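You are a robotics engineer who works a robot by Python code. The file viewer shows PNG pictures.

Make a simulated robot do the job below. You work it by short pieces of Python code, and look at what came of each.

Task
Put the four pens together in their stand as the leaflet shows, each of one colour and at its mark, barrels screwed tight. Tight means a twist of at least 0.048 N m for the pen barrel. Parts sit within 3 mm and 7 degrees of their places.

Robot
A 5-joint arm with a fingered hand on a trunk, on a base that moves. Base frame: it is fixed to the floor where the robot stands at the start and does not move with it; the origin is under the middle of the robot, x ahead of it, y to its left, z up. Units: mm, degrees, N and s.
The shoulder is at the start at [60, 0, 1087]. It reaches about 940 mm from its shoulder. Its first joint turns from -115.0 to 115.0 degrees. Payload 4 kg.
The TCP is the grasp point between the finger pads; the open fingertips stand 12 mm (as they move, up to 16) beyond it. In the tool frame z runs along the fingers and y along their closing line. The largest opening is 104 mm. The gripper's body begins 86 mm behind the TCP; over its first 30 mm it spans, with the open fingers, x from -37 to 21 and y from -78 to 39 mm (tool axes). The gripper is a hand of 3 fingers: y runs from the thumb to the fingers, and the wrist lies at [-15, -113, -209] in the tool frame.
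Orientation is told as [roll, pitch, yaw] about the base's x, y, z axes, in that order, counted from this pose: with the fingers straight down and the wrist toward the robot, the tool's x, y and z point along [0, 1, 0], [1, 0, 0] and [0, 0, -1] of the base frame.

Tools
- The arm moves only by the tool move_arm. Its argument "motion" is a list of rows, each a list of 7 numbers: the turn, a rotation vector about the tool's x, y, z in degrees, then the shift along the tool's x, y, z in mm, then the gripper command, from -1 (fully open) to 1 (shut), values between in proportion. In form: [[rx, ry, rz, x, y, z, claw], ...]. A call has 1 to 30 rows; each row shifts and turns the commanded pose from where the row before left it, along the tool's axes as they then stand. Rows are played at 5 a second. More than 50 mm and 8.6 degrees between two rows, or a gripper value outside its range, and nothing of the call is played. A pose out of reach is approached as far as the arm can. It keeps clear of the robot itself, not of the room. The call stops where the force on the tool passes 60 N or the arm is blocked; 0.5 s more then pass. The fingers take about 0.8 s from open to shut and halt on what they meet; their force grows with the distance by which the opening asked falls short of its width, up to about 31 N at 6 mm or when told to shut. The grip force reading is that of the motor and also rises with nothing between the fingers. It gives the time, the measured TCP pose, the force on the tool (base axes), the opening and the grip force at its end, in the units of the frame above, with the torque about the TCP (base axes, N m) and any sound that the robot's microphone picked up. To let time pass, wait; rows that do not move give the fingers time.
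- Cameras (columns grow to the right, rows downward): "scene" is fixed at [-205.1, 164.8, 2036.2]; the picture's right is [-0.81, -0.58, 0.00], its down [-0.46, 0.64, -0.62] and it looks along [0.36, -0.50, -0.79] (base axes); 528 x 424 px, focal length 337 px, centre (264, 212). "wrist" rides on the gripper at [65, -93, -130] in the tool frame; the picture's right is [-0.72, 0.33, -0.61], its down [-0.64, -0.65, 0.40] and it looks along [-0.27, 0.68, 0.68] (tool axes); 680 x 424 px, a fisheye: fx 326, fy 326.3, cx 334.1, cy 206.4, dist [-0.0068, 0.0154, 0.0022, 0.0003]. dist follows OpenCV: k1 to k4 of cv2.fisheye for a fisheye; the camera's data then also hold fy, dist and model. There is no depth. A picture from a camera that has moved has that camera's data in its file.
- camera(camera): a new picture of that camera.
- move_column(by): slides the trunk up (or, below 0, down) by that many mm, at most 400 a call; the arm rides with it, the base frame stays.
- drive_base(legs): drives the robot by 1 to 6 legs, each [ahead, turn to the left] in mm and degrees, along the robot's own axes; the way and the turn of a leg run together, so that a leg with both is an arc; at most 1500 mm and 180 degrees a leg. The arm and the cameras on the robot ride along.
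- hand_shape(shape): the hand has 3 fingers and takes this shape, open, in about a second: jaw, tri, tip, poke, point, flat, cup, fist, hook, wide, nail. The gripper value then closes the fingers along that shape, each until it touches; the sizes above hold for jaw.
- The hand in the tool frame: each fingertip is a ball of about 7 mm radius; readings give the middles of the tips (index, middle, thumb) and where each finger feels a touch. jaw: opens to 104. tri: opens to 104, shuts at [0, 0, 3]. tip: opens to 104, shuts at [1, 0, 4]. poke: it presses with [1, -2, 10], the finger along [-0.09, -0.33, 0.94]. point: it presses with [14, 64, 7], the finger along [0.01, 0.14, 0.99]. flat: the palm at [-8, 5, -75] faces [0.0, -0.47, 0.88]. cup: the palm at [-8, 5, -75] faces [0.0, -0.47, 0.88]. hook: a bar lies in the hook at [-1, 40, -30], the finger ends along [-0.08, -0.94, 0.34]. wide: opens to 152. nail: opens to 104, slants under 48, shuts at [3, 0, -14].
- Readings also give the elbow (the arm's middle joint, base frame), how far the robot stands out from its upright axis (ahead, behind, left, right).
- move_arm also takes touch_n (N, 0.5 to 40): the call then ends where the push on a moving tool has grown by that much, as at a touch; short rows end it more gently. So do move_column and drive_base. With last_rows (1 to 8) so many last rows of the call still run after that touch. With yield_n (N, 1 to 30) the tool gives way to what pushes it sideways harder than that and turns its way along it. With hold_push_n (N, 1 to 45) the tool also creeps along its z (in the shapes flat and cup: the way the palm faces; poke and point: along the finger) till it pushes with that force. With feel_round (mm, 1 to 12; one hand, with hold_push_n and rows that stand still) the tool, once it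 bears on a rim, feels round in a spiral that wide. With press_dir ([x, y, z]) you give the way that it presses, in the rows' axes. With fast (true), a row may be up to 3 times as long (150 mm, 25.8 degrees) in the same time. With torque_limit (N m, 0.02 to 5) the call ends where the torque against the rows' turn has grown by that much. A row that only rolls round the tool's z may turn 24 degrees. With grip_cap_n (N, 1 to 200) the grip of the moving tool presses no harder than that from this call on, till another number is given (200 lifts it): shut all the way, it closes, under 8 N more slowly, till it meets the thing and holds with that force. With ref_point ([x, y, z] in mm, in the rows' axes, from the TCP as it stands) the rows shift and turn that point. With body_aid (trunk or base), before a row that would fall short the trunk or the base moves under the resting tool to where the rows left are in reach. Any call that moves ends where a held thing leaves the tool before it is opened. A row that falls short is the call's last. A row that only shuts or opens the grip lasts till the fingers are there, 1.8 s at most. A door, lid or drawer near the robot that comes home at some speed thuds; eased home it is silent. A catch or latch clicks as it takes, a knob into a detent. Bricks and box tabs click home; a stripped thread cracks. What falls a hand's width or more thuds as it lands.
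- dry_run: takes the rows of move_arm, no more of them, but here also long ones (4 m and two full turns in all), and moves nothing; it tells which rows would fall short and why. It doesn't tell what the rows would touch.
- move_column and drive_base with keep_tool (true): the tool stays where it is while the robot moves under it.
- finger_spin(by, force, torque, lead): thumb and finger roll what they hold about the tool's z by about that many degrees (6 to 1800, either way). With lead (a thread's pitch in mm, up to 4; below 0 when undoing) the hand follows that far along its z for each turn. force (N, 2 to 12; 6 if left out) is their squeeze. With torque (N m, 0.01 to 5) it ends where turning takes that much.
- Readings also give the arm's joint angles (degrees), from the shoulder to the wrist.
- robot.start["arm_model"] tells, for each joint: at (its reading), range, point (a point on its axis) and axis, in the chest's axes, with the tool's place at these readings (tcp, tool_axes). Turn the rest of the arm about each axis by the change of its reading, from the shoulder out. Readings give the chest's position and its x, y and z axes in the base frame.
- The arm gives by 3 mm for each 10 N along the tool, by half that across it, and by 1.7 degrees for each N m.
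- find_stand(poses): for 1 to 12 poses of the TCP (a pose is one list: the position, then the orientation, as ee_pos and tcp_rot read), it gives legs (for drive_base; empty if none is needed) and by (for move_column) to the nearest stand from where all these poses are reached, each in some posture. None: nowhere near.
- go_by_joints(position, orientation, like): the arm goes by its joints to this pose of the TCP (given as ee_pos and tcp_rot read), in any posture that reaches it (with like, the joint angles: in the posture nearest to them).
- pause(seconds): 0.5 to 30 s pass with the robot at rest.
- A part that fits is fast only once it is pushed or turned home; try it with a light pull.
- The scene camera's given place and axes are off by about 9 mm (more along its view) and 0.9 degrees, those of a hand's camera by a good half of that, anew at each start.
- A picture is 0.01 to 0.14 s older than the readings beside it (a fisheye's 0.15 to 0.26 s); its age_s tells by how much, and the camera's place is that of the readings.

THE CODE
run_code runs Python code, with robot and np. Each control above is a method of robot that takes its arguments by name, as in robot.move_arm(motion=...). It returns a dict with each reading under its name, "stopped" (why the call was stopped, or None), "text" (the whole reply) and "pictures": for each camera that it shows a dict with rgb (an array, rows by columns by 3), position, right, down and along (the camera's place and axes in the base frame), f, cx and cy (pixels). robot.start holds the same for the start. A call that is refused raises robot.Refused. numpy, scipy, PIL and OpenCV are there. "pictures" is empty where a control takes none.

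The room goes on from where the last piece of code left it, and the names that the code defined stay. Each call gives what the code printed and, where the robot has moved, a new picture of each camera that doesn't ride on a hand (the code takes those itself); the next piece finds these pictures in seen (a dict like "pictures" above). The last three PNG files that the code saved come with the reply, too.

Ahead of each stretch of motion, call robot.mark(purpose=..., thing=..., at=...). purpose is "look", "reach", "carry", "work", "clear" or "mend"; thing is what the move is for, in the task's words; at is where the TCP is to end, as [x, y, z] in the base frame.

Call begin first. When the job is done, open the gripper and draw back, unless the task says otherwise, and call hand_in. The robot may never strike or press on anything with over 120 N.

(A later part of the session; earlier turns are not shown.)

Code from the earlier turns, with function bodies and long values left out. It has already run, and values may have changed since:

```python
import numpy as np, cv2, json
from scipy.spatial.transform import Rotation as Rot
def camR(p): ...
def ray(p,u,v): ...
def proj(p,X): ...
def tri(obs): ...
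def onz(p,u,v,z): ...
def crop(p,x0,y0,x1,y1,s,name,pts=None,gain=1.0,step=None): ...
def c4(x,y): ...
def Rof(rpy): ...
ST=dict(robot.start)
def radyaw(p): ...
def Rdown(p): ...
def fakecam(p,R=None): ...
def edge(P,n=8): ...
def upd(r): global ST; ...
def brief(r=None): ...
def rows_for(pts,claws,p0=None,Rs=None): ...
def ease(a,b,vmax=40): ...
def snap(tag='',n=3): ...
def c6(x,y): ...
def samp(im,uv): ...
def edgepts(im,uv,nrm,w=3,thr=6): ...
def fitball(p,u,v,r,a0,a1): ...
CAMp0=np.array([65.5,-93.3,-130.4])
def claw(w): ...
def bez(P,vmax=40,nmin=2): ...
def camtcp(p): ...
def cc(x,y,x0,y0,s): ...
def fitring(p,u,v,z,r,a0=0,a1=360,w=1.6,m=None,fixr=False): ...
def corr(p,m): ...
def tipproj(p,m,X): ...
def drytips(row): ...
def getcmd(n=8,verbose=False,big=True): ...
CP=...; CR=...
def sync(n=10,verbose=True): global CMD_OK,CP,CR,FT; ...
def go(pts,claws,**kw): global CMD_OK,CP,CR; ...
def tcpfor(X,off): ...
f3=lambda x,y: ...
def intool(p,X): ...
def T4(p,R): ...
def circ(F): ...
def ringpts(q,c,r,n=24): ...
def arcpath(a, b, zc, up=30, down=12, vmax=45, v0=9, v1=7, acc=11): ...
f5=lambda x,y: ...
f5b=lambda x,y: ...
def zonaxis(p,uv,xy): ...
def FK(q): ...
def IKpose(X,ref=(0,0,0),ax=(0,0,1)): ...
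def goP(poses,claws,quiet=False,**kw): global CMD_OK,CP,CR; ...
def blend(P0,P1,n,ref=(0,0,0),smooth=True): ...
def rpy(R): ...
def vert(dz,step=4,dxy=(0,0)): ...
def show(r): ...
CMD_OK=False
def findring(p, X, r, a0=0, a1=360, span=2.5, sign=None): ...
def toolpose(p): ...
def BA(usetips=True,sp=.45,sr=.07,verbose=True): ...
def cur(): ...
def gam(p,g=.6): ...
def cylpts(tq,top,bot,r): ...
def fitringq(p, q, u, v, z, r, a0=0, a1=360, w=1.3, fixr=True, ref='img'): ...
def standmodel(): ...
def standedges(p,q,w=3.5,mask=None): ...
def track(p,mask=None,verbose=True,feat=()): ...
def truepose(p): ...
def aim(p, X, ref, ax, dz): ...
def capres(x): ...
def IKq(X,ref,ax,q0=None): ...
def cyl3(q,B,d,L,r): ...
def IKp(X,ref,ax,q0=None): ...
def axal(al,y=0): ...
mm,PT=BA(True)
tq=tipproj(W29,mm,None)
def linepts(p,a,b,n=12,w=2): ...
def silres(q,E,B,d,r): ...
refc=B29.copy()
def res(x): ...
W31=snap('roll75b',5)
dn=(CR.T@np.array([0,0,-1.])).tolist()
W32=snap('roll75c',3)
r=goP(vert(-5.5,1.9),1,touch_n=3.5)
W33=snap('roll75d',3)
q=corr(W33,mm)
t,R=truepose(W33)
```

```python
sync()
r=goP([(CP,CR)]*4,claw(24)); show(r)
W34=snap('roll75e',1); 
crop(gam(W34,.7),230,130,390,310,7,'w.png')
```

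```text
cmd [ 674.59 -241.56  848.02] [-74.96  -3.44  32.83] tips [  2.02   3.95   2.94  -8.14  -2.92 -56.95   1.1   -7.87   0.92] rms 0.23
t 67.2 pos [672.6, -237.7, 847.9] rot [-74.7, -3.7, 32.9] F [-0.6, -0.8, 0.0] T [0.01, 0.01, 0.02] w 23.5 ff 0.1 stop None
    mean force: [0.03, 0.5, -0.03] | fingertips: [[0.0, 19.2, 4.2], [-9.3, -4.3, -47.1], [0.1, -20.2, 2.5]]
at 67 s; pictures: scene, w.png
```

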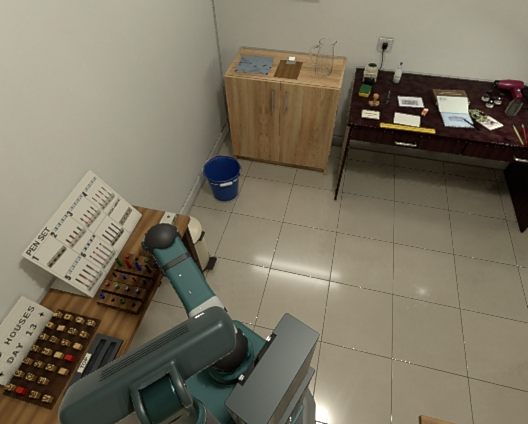

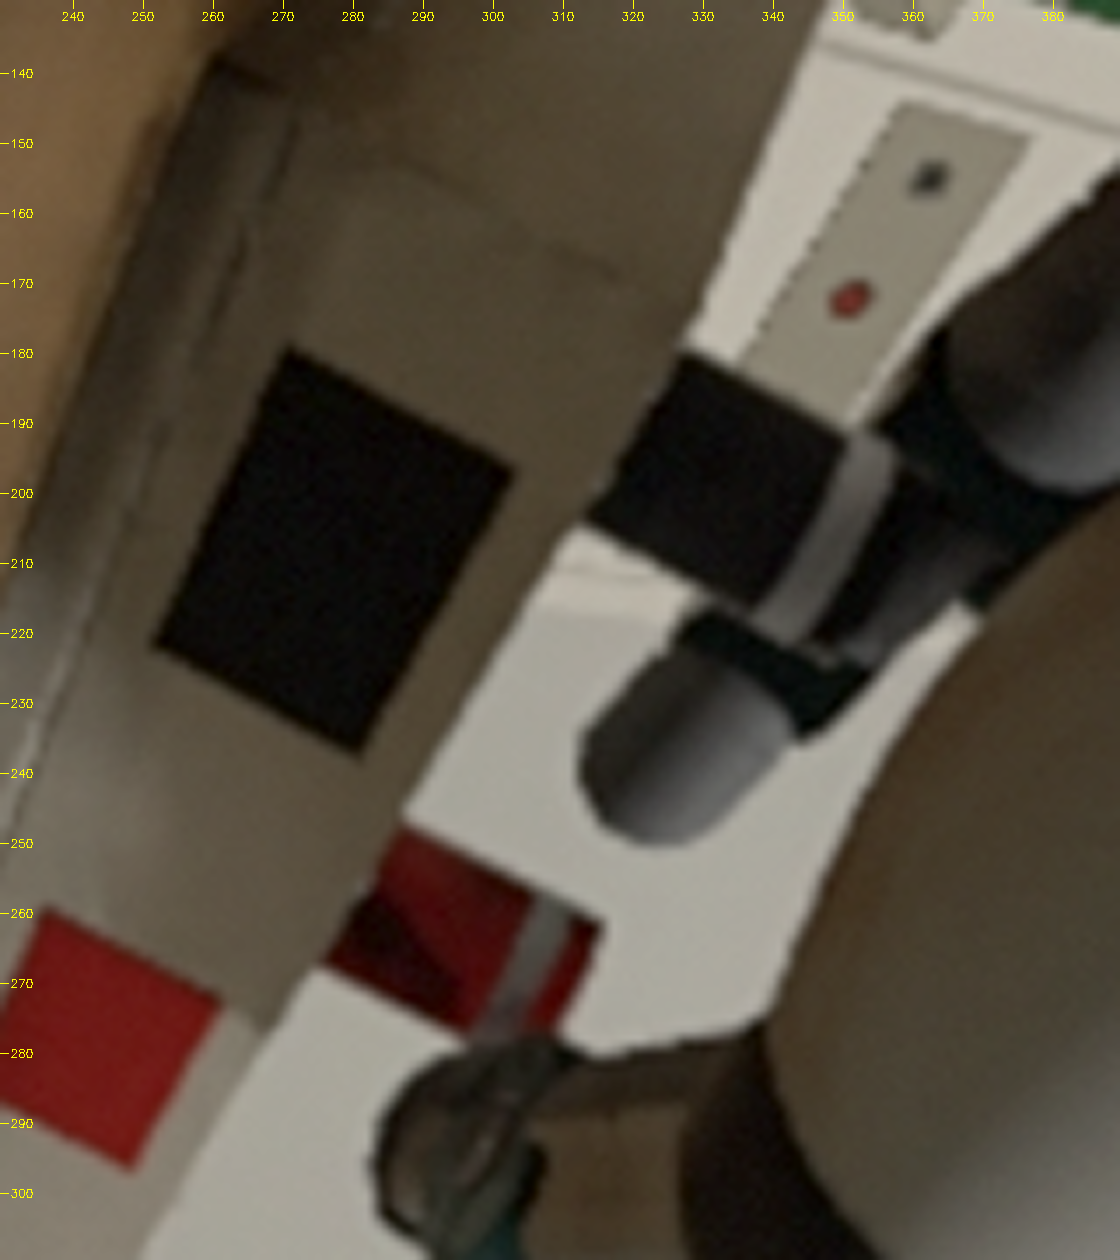

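```python
print('red top',zonaxis(W34,(310.7,271.5),PT['h1']),'band lo red',zonaxis(W34,(301,268),PT['h1']+7*np.array([-.9,.43,0])),'black',zonaxis(W34,(343,205),PT['h0']+7*np.array([-.98,.2,0])))
sync()
OFF=np.array([0.8,0,0])
g=tcpfor(PT['Ablue'],OFF); g[2]=863
X0=CP.copy(); N=26; ps=[]; q0=None
def sm(x): x=np.clip(x,0,1); return x*x*(3-2*x)
for i in range(1,N+1):
    al=75*(1-(.6*sm((i-2)/15)+.4*np.clip((i-2)/15,0,1))); k=sm((i-8)/15.); z=X0[2]+(925-X0[2])*sm(i/9.)
    z=z+(g[2]-925)*sm((i-19.5)/6.5)
    X=np.r_[X0[:2]+(g[:2]-X0[:2])*k,z]; P,q0=IKp(X,[0,0,0],axal(al,-0.06*al/75),q0); ps.append(P)
print([(int(np.linalg.norm(a[0]-b[0])),round(np.degrees(Rot.from_matrix(a[1].T@b[1]).magnitude()),1)) for a,b in zip([(CP,CR)]+ps,ps)])
print(np.array([np.r_[a,a+b@(CAMp0+mm[:3])] for a,b in ps]).round(0))
```

```text
red top (np.float64(848.8802595232529), np.float64(0.8587656046696622)) band lo red (np.float64(842.2978263452566), np.float64(0.2781719195286211)) black (np.float64(841.5933753626864), np.float64(0.657145198438187))
cmd [ 674.47 -241.58  848.01] [-74.95  -3.43  32.83] tips [ -0.03  18.92   3.94  -9.12  -4.01 -46.92  -0.14 -20.07   2.95] rms 0.27
[(2, np.float64(0.1)), (7, np.float64(0.0)), (10, np.float64(2.6)), (12, np.float64(3.7)), (12, np.float64(4.6)), (12, np.float64(5.4)), (10, np.float64(6.1)), (7, np.float64(6.7)), (4, np.float64(7.1)), (11, np.float64(7.3)), (17, np.float64(7.4)), (23, np.float64(7.3)), (27, np.float64(7.1)), (30, np.float64(6.5)), (31, np.float64(5.5)), (32, np.float64(4.2)), (31, np.float64(2.7)), (30, np.float64(2.9)), (27, np.float64(2.6)), (23, np.float64(2.3)), (19, np.float64(1.8)), (16, np.float64(1.1)), (14, np.float64(0.4)), (13, np.float64(0.0)), (10, np.float64(0.0)), (3, np.float64(0.0))]
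[[ 674. -242.  851.  517. -170.  823.]
 [ 674. -242.  858.  517. -170.  830.]
 [ 674. -242.  868.  516. -168.  847.]
 [ 674. -242.  880.  517. -165.  869.]
 [ 674. -242.  893.  518. -163.  894.]
 [ 674. -242.  905.  520. -159.  919.]
 [ 674. -242.  915.  524. -156.  945.]
 [ 674. -242.  922.  529. -153.  967.]
 [ 674. -237.  925.  536. -147.  986.]
 [ 673. -226.  925.  543. -135. 1001.]
 [ 671. -208.  925.  549. -118. 1015.]
 [ 668. -185.  925.  555.  -97. 1027.]
 [ 665. -158.  925.  560.  -73. 1038.]
 [ 662. -128.  925.  564.  -47. 1046.]
 [ 659.  -96.  925.  565.  -20. 1053.]
 [ 655.  -64.  925.  564.    7. 1057.]
 [ 652.  -32.  925.  561.   34. 1060.]
 [ 648.   -3.  925.  555.   59. 1060.]
 [ 645.   25.  925.  549.   82. 1060.]
 [ 643.   48.  924.  544.  101. 1059.]
 [ 641.   65.  917.  541.  116. 1052.]
 [ 640.   77.  905.  538.  125. 1040.]
 [ 639.   81.  890.  538.  129. 1026.]
 [ 639.   81.  877.  538.  129. 1012.]
 [ 639.   81.  867.  538.  129. 1002.]
 [ 639.   81.  863.  538.  129.  998.]]
at 67 s; pictures: scene
```

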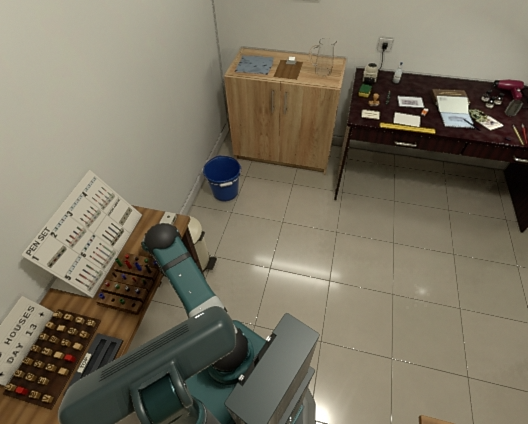

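```python
robot.mark(purpose='reach',thing='blue cap',at=[float(g[0]),float(g[1]),842.])
r=goP(ps+[ps[-1]]*2,claw(28)); show(r)
def pickview(k,r,z=None,sign=1,tag=None,a=(0,360)):
    p=snap(tag or 'over'+k,5); X=PT[k].copy()
    if z is not None: X[2]=z
    f=findring(p,X,r,*a,sign=sign); t,R=toolpose(p)
    print(k,'seen-map',f[1]-X,'sd',round(f[3],2),'in tool',intool(p,f[1]),'cmd-read',CP-t)
    q=corr(p,mm); crop(gam(p,.6),250,200,380,320,9,'v.png',pts=np.vstack([ringpts(q,f[1],r,12),proj(tq,ST['fingertips'])]))
    return p,f[1]
W35,X=pickview('Ablue',4.8)
```

```text
t 72.8 pos [640.0, 82.2, 864.3] rot [0.1, 0.1, 6.6] F [-0.2, -0.5, -0.9] T [0.02, 0.04, 0.02] w 27.4 ff 0.0 stop None
    mean force: [0.21, 0.73, -0.15] | fingertips: [[0.3, 21.4, 4.1], [-9.3, -4.3, -47.1], [0.0, -21.7, 2.9]]
Ablue seen-map [ 0.68 -1.06  0.  ] sd 0.18 in tool [-1.28 -0.62 17.96] cmd-read [-1.07 -1.07 -0.56]
at 73 s; pictures: scene, v.png
```

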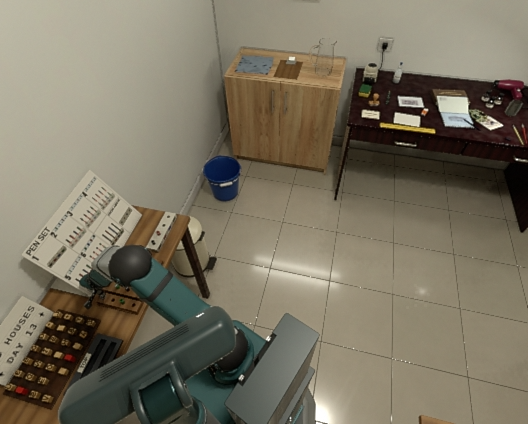

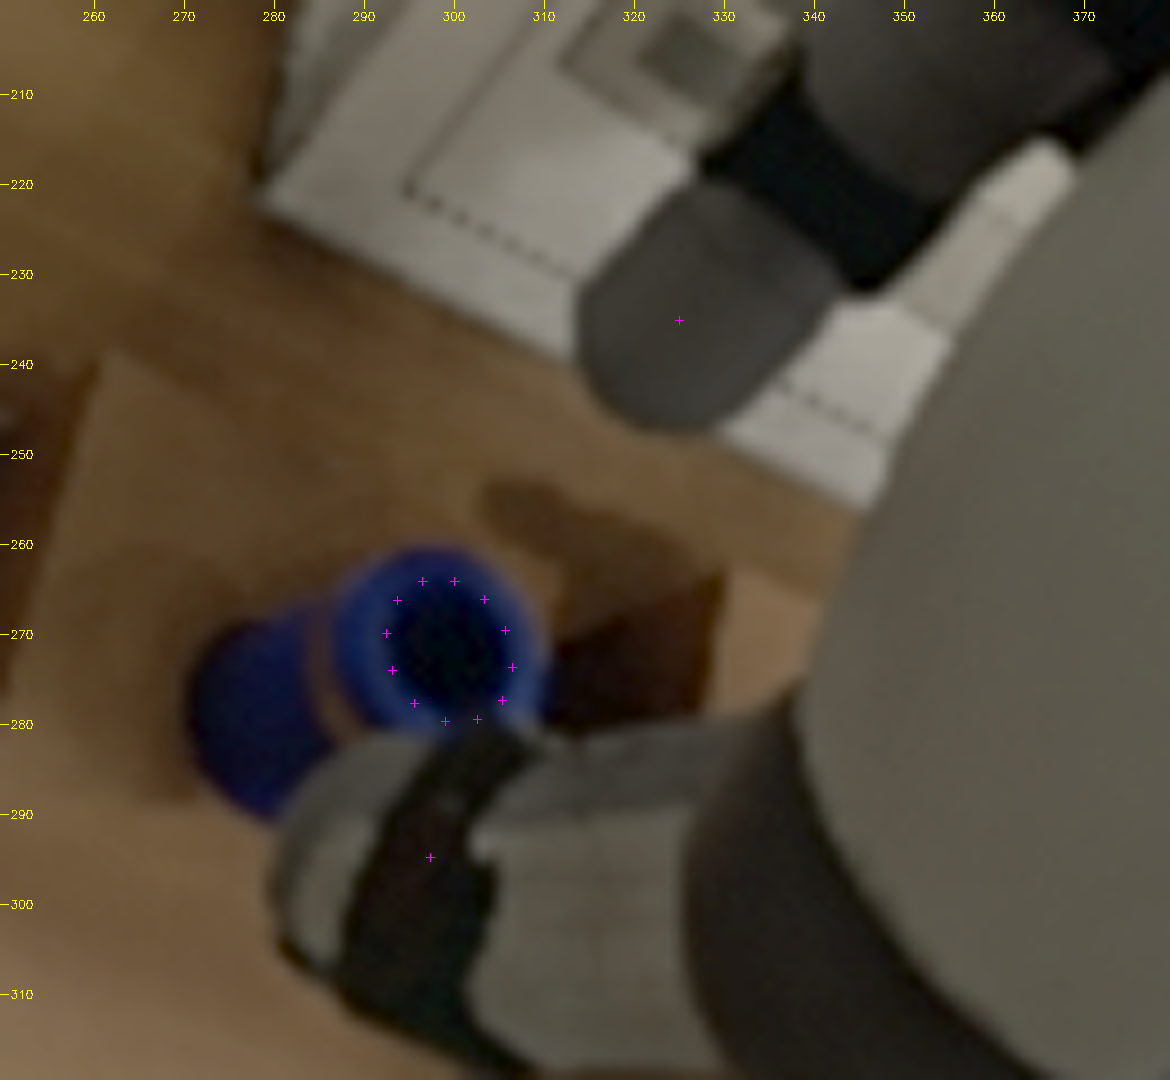

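```python
def grab(dtool,z,w=24,cap=10,n=None):
    g=CP+CR@np.array([dtool[0],dtool[1],0]); g[2]=z
    n=n or max(3,int(np.ceil((CP[2]-z)/6)))
    pts=[np.r_[CP[:2]+(g[:2]-CP[:2])*min(1,i/2),CP[2]+(z-CP[2])*(.5*sm(i/n)+.5*i/n)] for i in range(1,n+1)]
    r=go(pts+[g,g],[claw(w)]*(len(pts)+1)+[1],grip_cap_n=cap); show(r)
    p=snap('grip',4); print('read',toolpose(p)[0],'cmd',CP); return p
W36=grab((-.8,-.8),842.6)
top=fitringq(W36,tq,319.5,257,-4.2,4.8,170,380,w=2); print(top)
crop(gam(W36),270,215,370,315,9,'w.png',pts=np.vstack([proj(tq,ST['fingertips']),ringpts(tq,top['c'],4.8,12)]))
assert 6<ST['gripper_width']<12
mid=(np.array(ST['fingertips'][0])+ST['fingertips'][2])/2
h=tcpfor(PT['h2'],[mid[0],mid[1],0]); h[2]=828.9+37.8+6
pts=arcpath(CP,h,938,up=30,down=14,v1=4)
robot.mark(purpose='carry',thing='blue cap',at=[float(h[0]),float(h[1]),845.])
r=go(pts+[pts[-1]]*2,1); show(r)
def capview(k,ztop=-4.2):
    p=snap('over'+k,5); track(p); q=corr(p,mm)
    top=fitringq(p,tq,319.5,257,ztop,4.8,170,380,w=2); uvb=proj(tq,top['c']+[0,0,42]); bot=fitringq(p,tq,*uvb,ztop+41.8,6.6,75,215,w=2.5); print(top,bot)
    t,R=truepose(p); print('end-hole',t+R@bot['c']-PT[k],'axis',R@(bot['c']-top['c']),'cmd-true',CP-t)
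    crop(gam(p),240,220,350,320,11,'v.png',pts=np.vstack([ringpts(tq,top['c'],4.8,12),ringpts(tq,bot['c'],6.6,12),ringpts(q,PT[k],7.4,12)]))
    return p,top['c'],bot['c']
W37,top,bot=capview('h2')
```

```text
t 75.5 pos [639.0, 80.3, 843.3] rot [0.0, 0.1, 6.5] F [0.9, 0.6, -0.6] T [-0.01, -0.04, 0.0] w 8.8 ff 10.1 stop None
    mean force: [0.49, -0.13, 0.17] | fingertips: [[1.1, 9.2, 4.3], [-9.2, -2.9, -53.0], [0.1, -13.1, 2.4]] | touch: [[1.2, 5.6, 3.9], -, [0.1, -7.3, 1.7]]
read [638.75  81.24 843.36] cmd [638.42  80.22 842.6 ]
{'uv': array([320.24, 257.64]), 'c': array([ 0.58,  0.51, -4.2 ]), 'r': 4.8, 'sd': 0.34, 'n': 30}
t 79.7 pos [693.3, -293.7, 872.7] rot [-0.2, 0.0, -26.1] F [0.5, -0.7, -0.3] T [0.0, 0.02, -0.01] w 8.8 ff 9.9 stop None
    mean force: [0.34, -0.06, -0.11] | fingertips: [[1.1, 9.2, 4.3], [-8.3, -1.6, -58.8], [0.0, -12.3, 1.9]] | touch: [[1.2, 5.8, 4.3], -, [-0.1, -7.2, 2.8]]
track dp [ 0.08  0.03  0.09  0.02  0.01 -0.01] sd [0.08 0.09 0.21] {'back': (74, 0.01), 'front': (60, 0.01), 'left': (23, -0.01)}
{'uv': array([320.1 , 257.51]), 'c': array([ 0.68,  0.52, -4.2 ]), 'r': 4.8, 'sd': 0.44, 'n': 26} {'uv': array([278.75, 275.26]), 'c': array([ 2.33,  0.02, 37.6 ]), 'r': 6.6, 'sd': 0.6, 'n': 26}
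end-hole [1.67 1.33 6.32] axis [  0.23   1.62 -41.8 ] cmd-true [ 0.82 -0.71 -0.07]
at 80 s; pictures: scene, w.png, v.png
```

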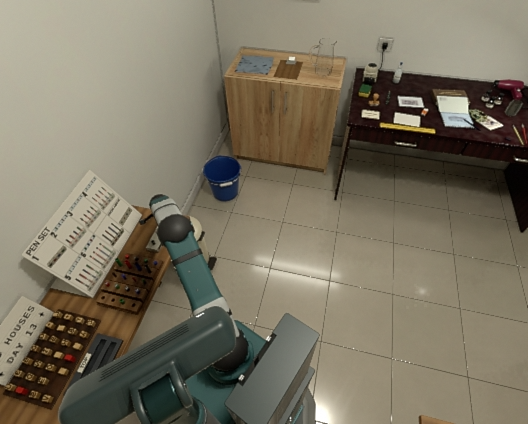

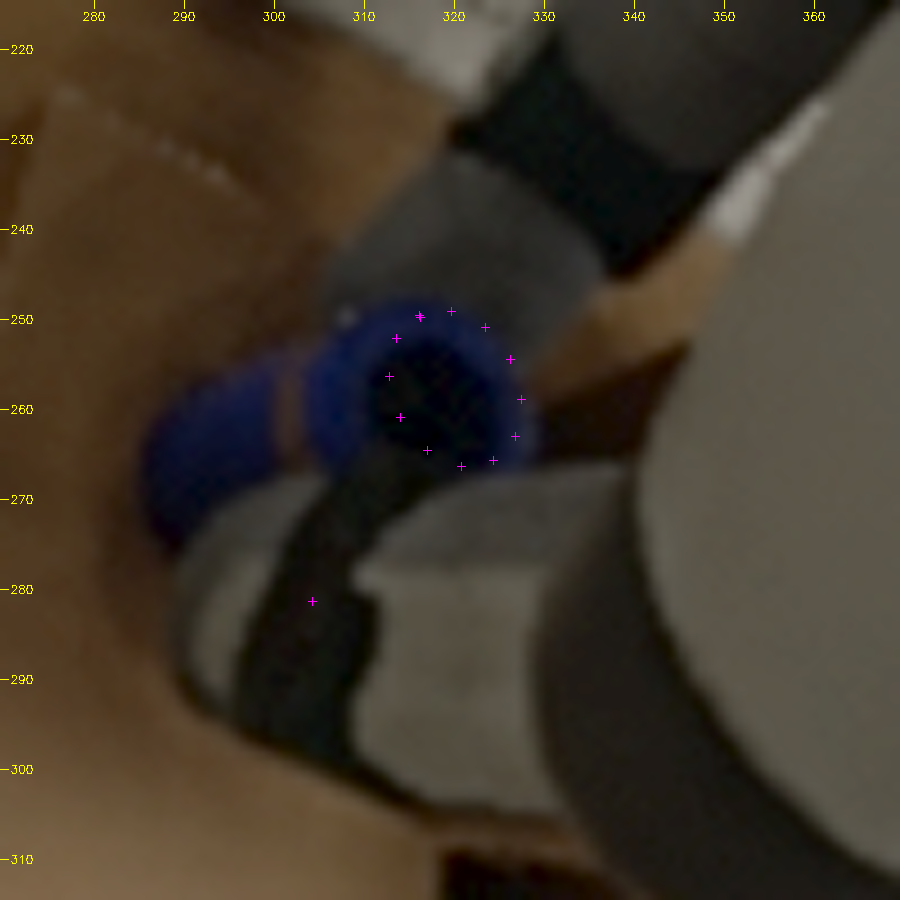

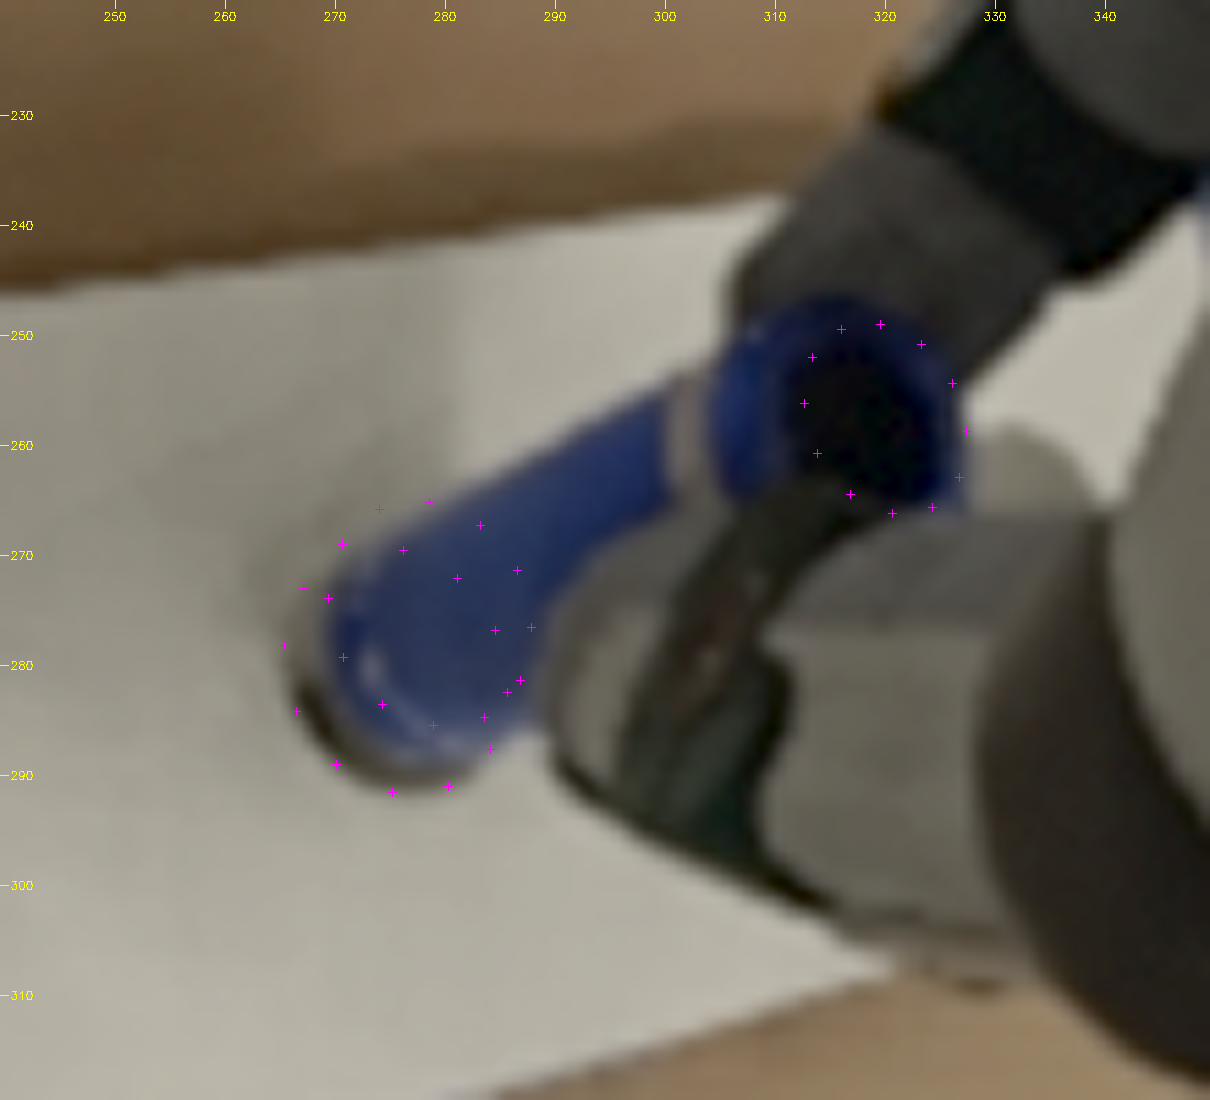

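```python
def findq(p,q,X,r,a0=0,a1=360,span=3,sign=None,fixr=True,d=.6):
    a=np.radians(np.arange(0,360,8)); D=np.c_[np.cos(a),np.sin(a),0*a]; X=np.array(X,float)
    ang=(np.degrees(np.arctan2(*(proj(q,X+r*D)-proj(q,X)).T[::-1]))-a0)%360; D=D[ang<=(a1-a0)]; n=len(D)
    im=cv2.GaussianBlur(np.sqrt(p['rgb'].astype(np.float32)*255),(0,0),.5); best=None
    for dx in np.arange(-span,span+.01,.25):
        for dy in np.arange(-span,span+.01,.25):
            c=X+[dx,dy,0]; uv=proj(q,np.vstack([c+(r+d)*D,c+(r-d)*D])).astype(np.float32)
            v=cv2.remap(im,uv[:,0][None],uv[:,1][None],cv2.INTER_LINEAR)[0]; df=v[:n]-v[n:]
            if sign is None: s=np.sqrt(np.abs(df).sum(1)).sum()
            else: w=df@np.ones(3)*sign if np.isscalar(sign) else df@np.array(sign); s=(np.sign(w)*np.sqrt(np.abs(w))).sum()
            if best is None or s>best[0]: best=(s,c)
    return fitringq(p,q,*proj(q,best[1]),X[2],r,a0,a1,w=.9,fixr=fixr) or dict(c=best[1],uv=proj(q,best[1]))
def capfit(p,k,ztop):
    q=corr(p,mm); mid=(np.array(p['st']['fingertips'][0])+p['st']['fingertips'][2])/2
    top=findq(p,tq,[mid[0],mid[1],ztop],4.8,170,380,sign=1,span=2.5); bot=findq(p,tq,[mid[0],mid[1],ztop+41.8],6.6,75,215,sign=(1,1,0) if k!='h3' else (1,0,1),span=3); print(top,bot,mid)
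    t,R=truepose(p); print('end-hole',t+R@bot['c']-PT[k],'axis',R@(bot['c']-top['c']),'cmd-true',CP-t)
    crop(gam(p),240,220,350,320,11,'v.png',pts=np.vstack([ringpts(tq,top['c'],4.8,12),ringpts(tq,bot['c'],6.6,12),ringpts(q,PT[k],7.4,12)]))
    return top['c'],bot['c']
top,bot=capfit(W37,'h2',-3.3)
```

```text
{'uv': array([317.89, 259.29]), 'c': array([ 0.99, -0.64, -3.3 ]), 'r': 4.8, 'sd': 0.17, 'n': 32} {'uv': array([274.91, 281.19]), 'c': array([ 2.38, -4.51, 38.5 ]), 'r': 6.6, 'sd': 0.13, 'n': 24} [ 0.55 -1.55  3.1 ]
end-hole [-2.39  3.35  5.42] axis [ -2.92   2.86 -41.8 ] cmd-true [ 0.82 -0.71 -0.07]
at 80 s; pictures: v.png
```

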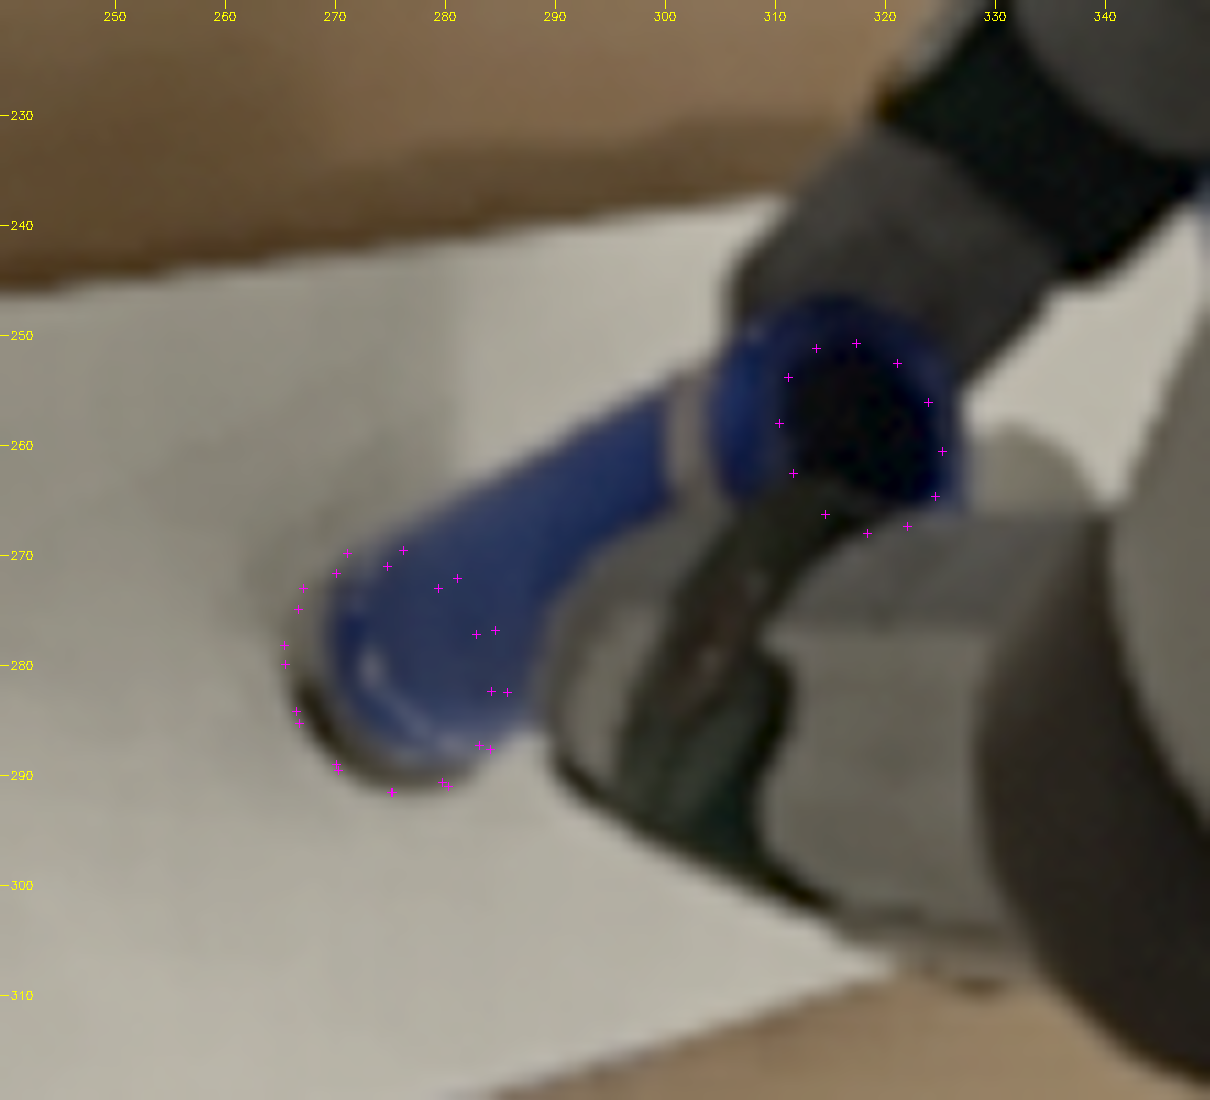

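```python
def chroma(p,col):
    f=p['rgb'].astype(np.float32); R_,G_,B_=f[...,0],f[...,1],f[...,2]
    c={'blue':B_-.8*R_,'red':R_-1.1*G_,'green':G_-R_*1.0,'black':120-f.mean(2)}[col]
    c=np.clip(c*3+60,0,255); o=dict(p); o['rgb']=np.dstack([c]*3); return o
def capfit(p,k,ztop,col):
    q=corr(p,mm); mid=(np.array(p['st']['fingertips'][0])+p['st']['fingertips'][2])/2
    top=findq(p,tq,[mid[0],mid[1],ztop],4.8,170,380,sign=1,span=2.5); bot=findq(chroma(p,col),tq,[mid[0],mid[1],ztop+41.8],6.5,75,215,sign=-1,span=3); print(top,bot,mid)
    t,R=truepose(p); print('end-hole',t+R@bot['c']-PT[k],'axis',R@(bot['c']-top['c']),'cmd-true',CP-t)
    crop(gam(p),240,220,350,320,11,'v.png',pts=np.vstack([ringpts(tq,top['c'],4.8,12),ringpts(tq,bot['c'],6.5,12),ringpts(q,PT[k],7.4,12)]))
    return top['c'],bot['c']
top,bot=capfit(W37,'h2',-3.6,'blue')
```

```text
{'uv': array([317.9 , 259.27]), 'c': array([ 1.12, -0.84, -3.6 ]), 'r': 4.8, 'sd': 0.17, 'n': 33} {'uv': array([277.94, 278.75]), 'c': array([ 1.51, -1.99, 38.2 ]), 'r': 6.5, 'sd': 0.16, 'n': 20} [ 0.55 -1.55  3.1 ]
end-hole [-0.5   1.46  5.72] axis [ -0.91   0.76 -41.8 ] cmd-true [ 0.82 -0.71 -0.07]
at 80 s; pictures: v.png
```

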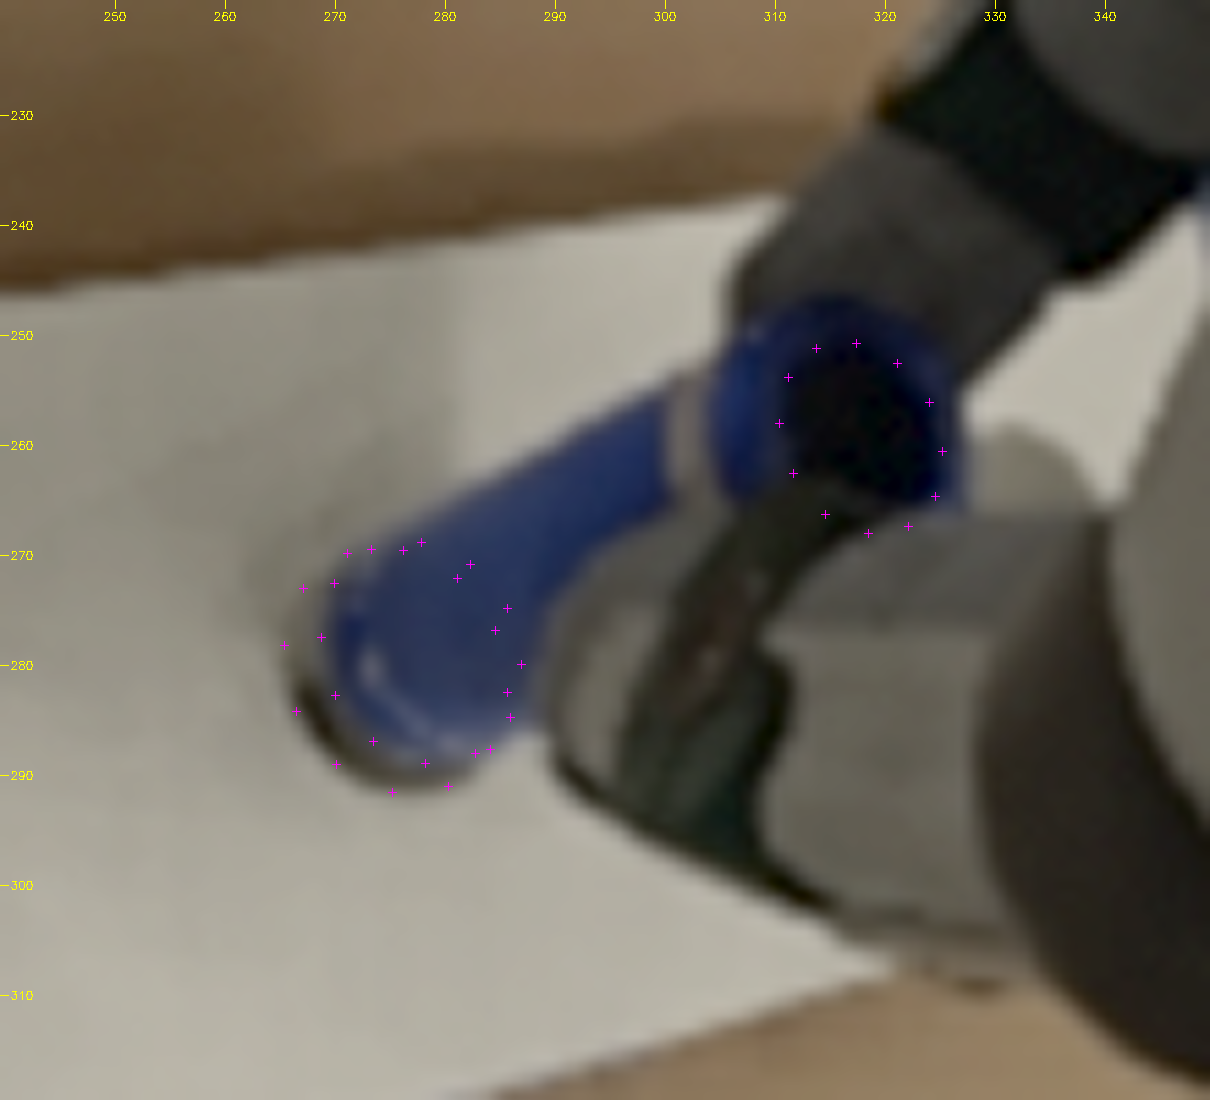

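```python
robot.mark(purpose='work',thing='blue cap',at=[float(CP[0]),float(CP[1]-1.1),845.])
d=np.array([0.1,-1.1,0]); zs=[1.5,4,6.5,9,13,18,23,27,30,32]
r=goP([(CP+d-[0,0,z],CR) for z in zs],1,touch_n=4.5); show(r)
W38=snap('inh2',4); track(W38); print(truepose(W38)[0])
crop(gam(W38),260,220,370,320,9,'v.png',pts=ringpts(corr(W38,mm),PT['h2']+[0,0,20],4.8,12))
```

```text
t 82.6 pos [696.2, -295.1, 844.0] rot [-0.2, 0.0, -26.1] F [-0.2, -1.0, 1.8] T [-0.02, 0.0, 0.01] w 9.3 ff 10.1 stop stopped in row 10: the force on the tool changed by as much as was asked; the commanded pose now lies on the row's line, as far along as the tool got
    fingertips: [[1.2, 9.0, 4.3], [-8.3, -1.6, -58.8], [1.5, -13.1, 3.2]] | touch: [[0.8, 5.1, 3.8], -, [1.0, -7.8, 2.8]] | stopped in row 10: the force on the tool changed by as much as was asked; the commanded pose now lies on the row's line, as far along as the tool got
track dp [-0.08 -0.25  0.61  0.03  0.01  0.01] sd [0.06 0.06 0.19] {'back': (68, -0.0), 'front': (53, 0.01), 'left': (23, -0.04)}
[ 695.01 -295.11  844.41]
at 83 s; pictures: scene, v.png
```

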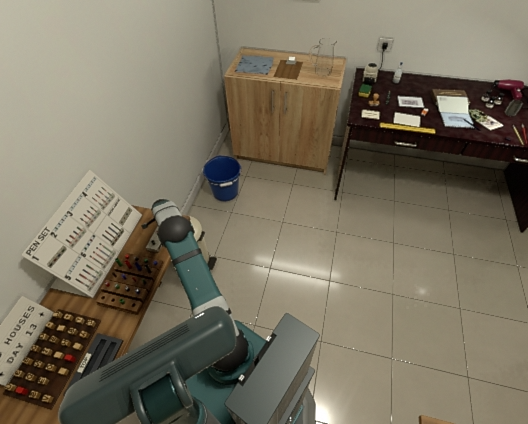

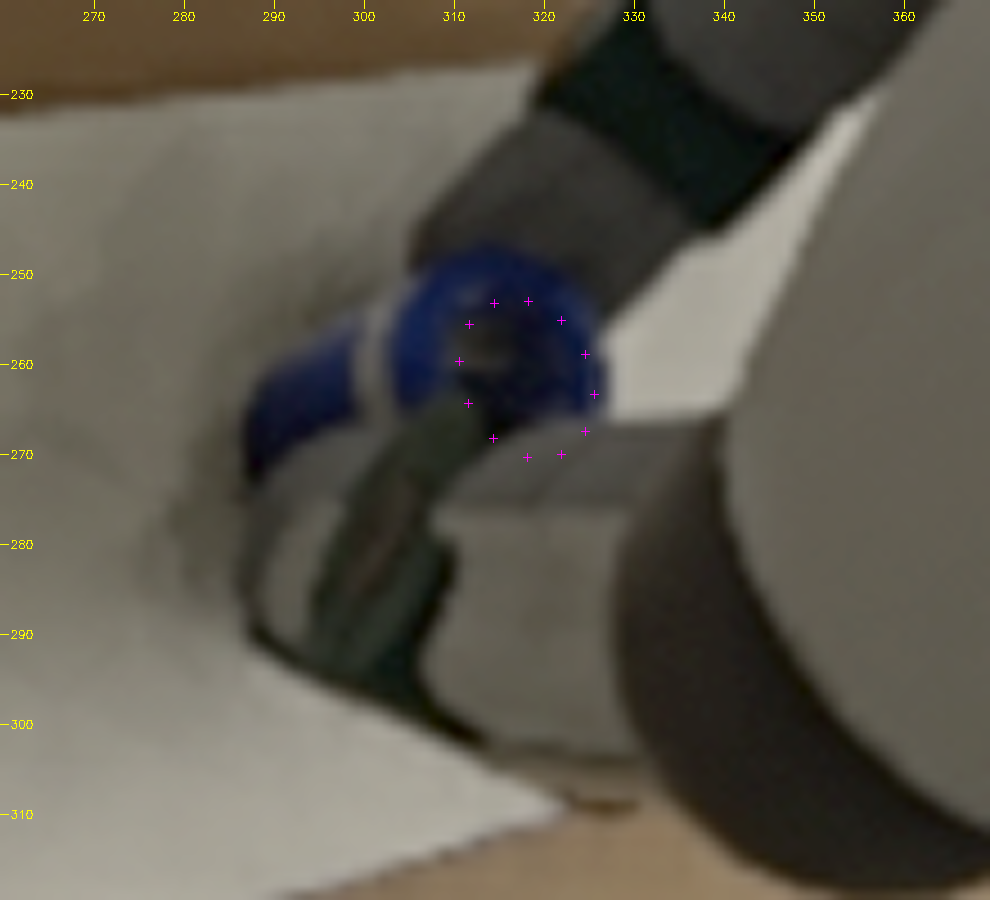

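```python
sync()
z0=CP[2]
r=goP(vert(-9,1.5,(-.2,-.5)),1,touch_n=12,grip_cap_n=15); show(r)
sync()
ps=vert(z0+3.5-CP[2],2.5)
r=goP(ps+[ps[-1]]*2,1); show(r)
W39=snap('pullh2',4); track(W39); print(truepose(W39)[0])
crop(gam(W39),260,220,370,320,9,'v.png',pts=ringpts(corr(W39,mm),PT['h2']+[0,0,20],4.8,12))
```

```text
cmd [ 694.48 -295.55  843.54] [  0.01   0.01 -26.04] tips [  1.     9.14   3.9   -9.15  -1.95 -59.04   1.08 -12.94   3.  ] rms 0.27
t 84.0 pos [695.2, -296.5, 840.2] rot [-0.1, -0.1, -26.1] F [-1.9, -0.6, 9.0] T [0.03, 0.06, 0.01] w 10.3 ff 15.0 stop None
    fingertips: [[3.0, 8.3, 2.6], [-8.3, -1.6, -58.8], [-0.7, -12.5, 2.7]] | touch: [[2.2, 5.1, 2.6], -, [1.8, -9.8, 4.5]]
cmd [ 694.26 -295.93  834.53] [  0.02  -0.01 -26.06] tips [  3.01   8.05   3.05  -8.85  -1.94 -58.78  -0.02 -13.09   2.1 ] rms 0.27
t 85.7 pos [694.9, -295.5, 847.1] rot [-0.1, 0.0, -26.1] F [0.2, -0.2, -0.3] T [0.02, -0.02, 0.0] w 10.2 ff 15.1 stop None
    mean force: [0.16, -0.05, -0.08] | fingertips: [[3.0, 8.3, 2.6], [-8.3, -1.6, -58.8], [0.8, -12.5, 2.4]] | touch: [[1.2, 4.7, 3.2], -, [1.0, -8.1, 3.4]]
track dp [ 0.36 -0.18  0.26  0.03  0.01 -0.01] sd [0.06 0.07 0.19] {'back': (70, 0.02), 'front': (54, 0.0), 'left': (23, -0.04)}
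[ 694.92 -295.81  847.19]
at 86 s; pictures: scene, v.png
```

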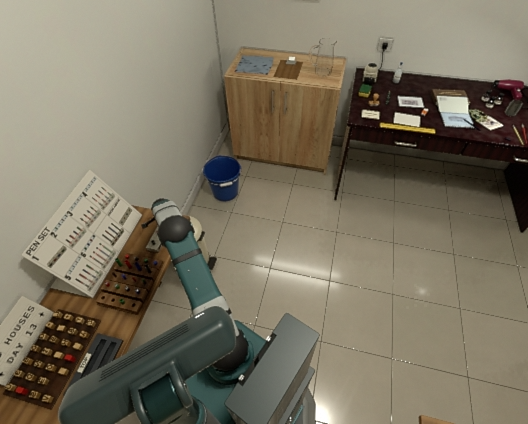

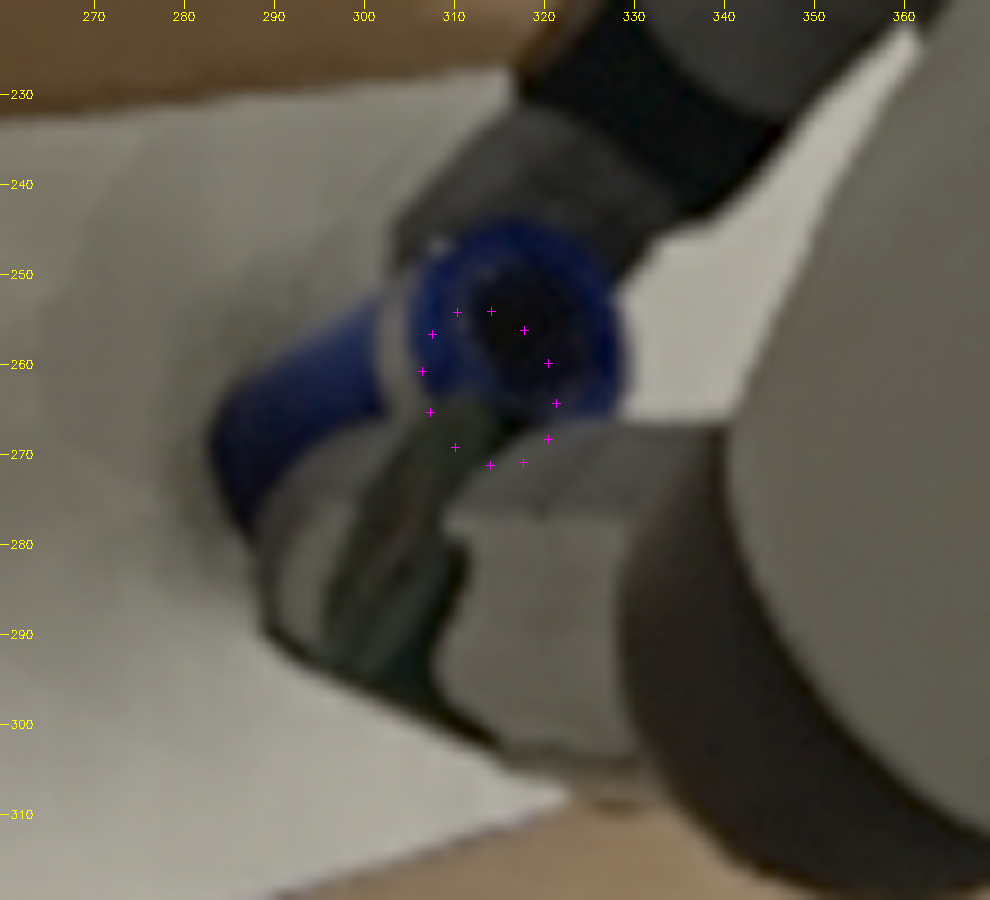

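```python
robot.mark(purpose='clear',thing='blue cap',at=[float(CP[0]),float(CP[1]),880.])
ps=vert(-4.5,2.3); r=goP(ps+[ps[-1]]*2,[1,1,claw(26),claw(26)]); show(r)
OFF=np.array([0.8,-0.6,0])
def toward(k,z,zc=915,up=16,w=28,off=None,name=None,zend=None):
    g=tcpfor(PT[k],OFF if off is None else off); g[2]=z
    if not CMD_OK: sync(verbose=False)
    robot.mark(purpose='reach',thing=name,at=[float(g[0]),float(g[1]),float(zend or z-20)])
    pts=arcpath(CP,g,zc,up=up,down=12,v0=8,v1=4)
    r=go(pts+[pts[-1]]*2,claw(w)); show(r)
toward('Agreen',862,name='green cap')
W40,X=pickview('Agreen',4.8,z=846.5)
```

```text
t 87.7 pos [694.9, -296.8, 842.6] rot [-0.2, 0.0, -26.1] F [0.0, 0.0, -0.3] T [0.02, 0.01, 0.02] w 26.9 ff 0.1 stop None
    mean force: [-0.01, 0.06, -0.01] | fingertips: [[0.2, 20.1, 4.2], [-8.8, -3.9, -48.0], [0.1, -21.5, 3.6]]
t 91.4 pos [559.8, 51.6, 861.3] rot [-0.1, -0.1, 4.1] F [-0.3, -1.0, 0.3] T [-0.01, 0.04, 0.0] w 28.5 ff 0.1 stop None
    mean force: [-0.32, -0.17, -0.02] | fingertips: [[-0.2, 20.7, 4.6], [-9.4, -3.4, -47.4], [0.2, -22.2, 2.7]]
Agreen seen-map [-0.24  0.55  0.  ] sd 0.17 in tool [ 0.3  -1.69 14.88] cmd-read [-0.78 -1.15  0.62]
at 91 s; pictures: scene, v.png
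```

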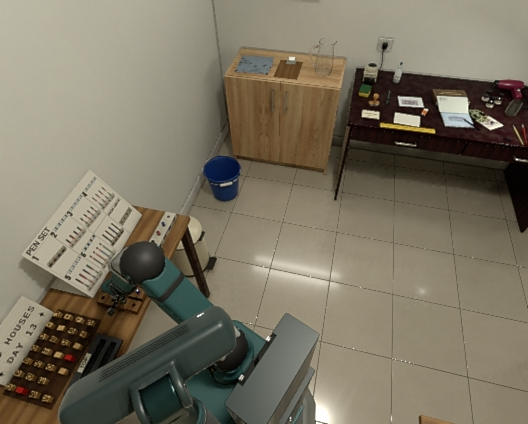

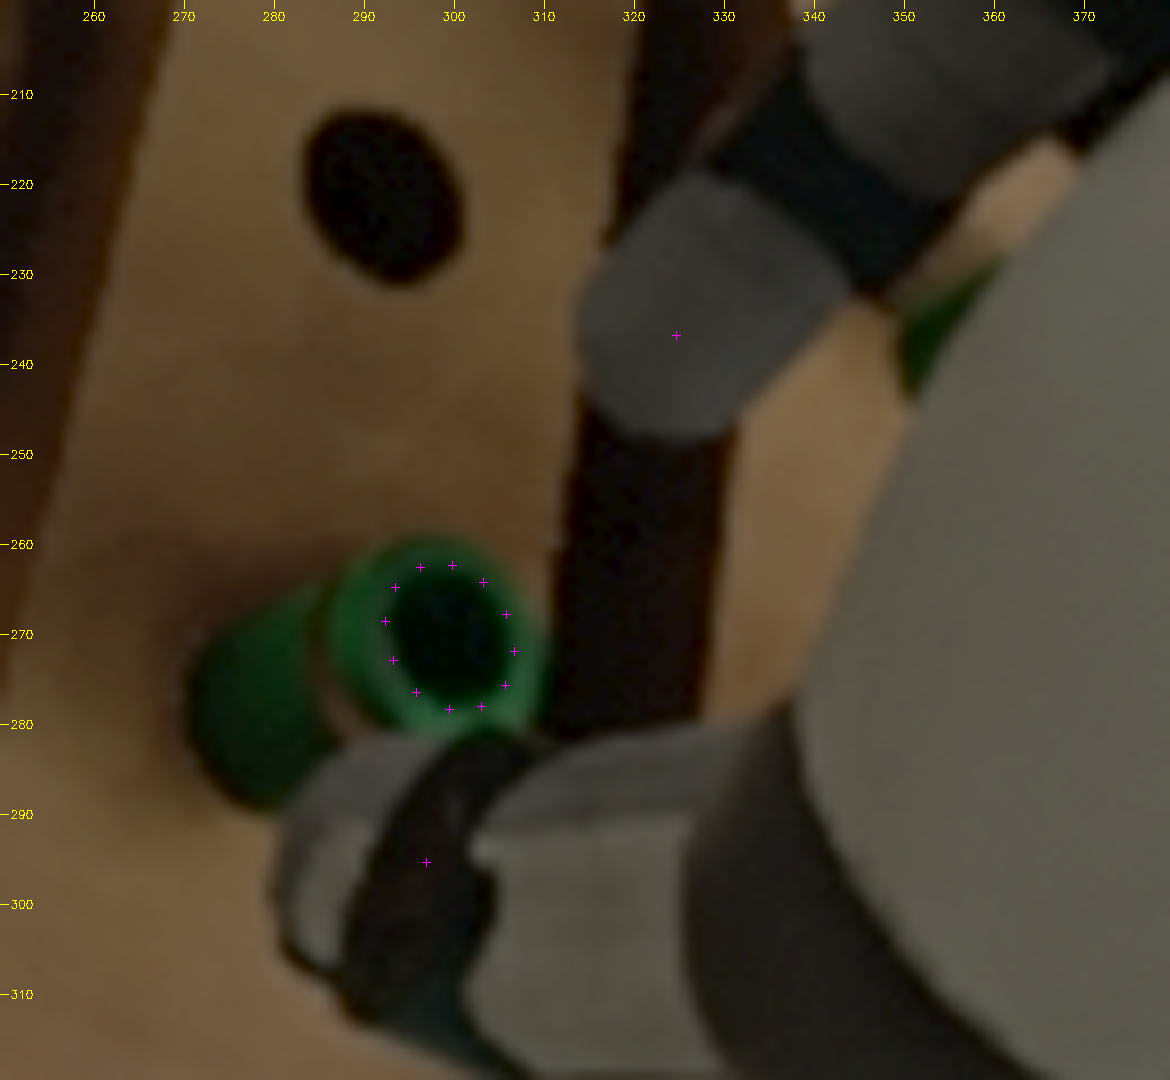

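```python
W41=grab((.1,-.6),842.6)
assert 6<ST['gripper_width']<12
def midtips(): return (np.array(ST['fingertips'][0])+ST['fingertips'][2])/2
mid=midtips()
h=tcpfor(PT['h3'],[mid[0]+.5,mid[1],0]); h[2]=828.9+38+6
pts=arcpath(CP,h,938,up=30,down=14,v1=4)
robot.mark(purpose='carry',thing='green cap',at=[float(h[0]),float(h[1]),845.])
r=go(pts+[pts[-1]]*2,1); show(r)
W42=snap('overh3',5); track(W42)
top,bot=capfit(W42,'h3',-3.8,'green')
```

```text
t 93.9 pos [557.7, 49.8, 842.1] rot [-0.1, -0.1, 4.1] F [0.3, -0.4, 0.3] T [-0.01, 0.02, -0.01] w 8.1 ff 9.9 stop None
    mean force: [0.37, -0.17, 0.03] | fingertips: [[0.8, 10.2, 4.3], [-9.2, -2.7, -51.8], [-0.4, -13.9, 3.3]] | touch: [[1.2, 5.8, 3.9], -, [-0.6, -7.0, 3.7]]
read [557.27  50.22 842.49] cmd [558.44  50.11 842.6 ]
t 98.2 pos [712.5, -340.4, 870.9] rot [-0.2, 0.2, -28.7] F [-1.0, -0.5, -0.4] T [-0.03, 0.02, 0.01] w 8.3 ff 9.8 stop None
    mean force: [-0.08, -0.25, -0.2] | fingertips: [[0.8, 10.2, 4.3], [-7.7, -2.0, -58.6], [0.2, -13.1, 2.7]] | touch: [[1.2, 5.6, 4.4], -, [0.2, -6.7, 2.7]]
track dp [0.36 0.12 1.58 0.04 0.01 0.05] sd [0.32 0.79 0.23] {'back': (89, -0.01), 'front': (81, 0.01)}
{'uv': array([318.95, 259.39]), 'c': array([ 0.64, -0.62, -3.8 ]), 'r': 4.8, 'sd': 0.15, 'n': 28} {'uv': array([280.3 , 278.36]), 'c': array([ 0.33, -0.85, 38.  ]), 'r': 6.5, 'sd': 0.17, 'n': 15} [ 0.5  -1.45  3.5 ]
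end-hole [ 0.63 -0.48  6.08] axis [ -0.5   -0.19 -41.8 ] cmd-true [-0.06 -0.36 -0.01]
at 98 s; pictures: scene, v.png
```

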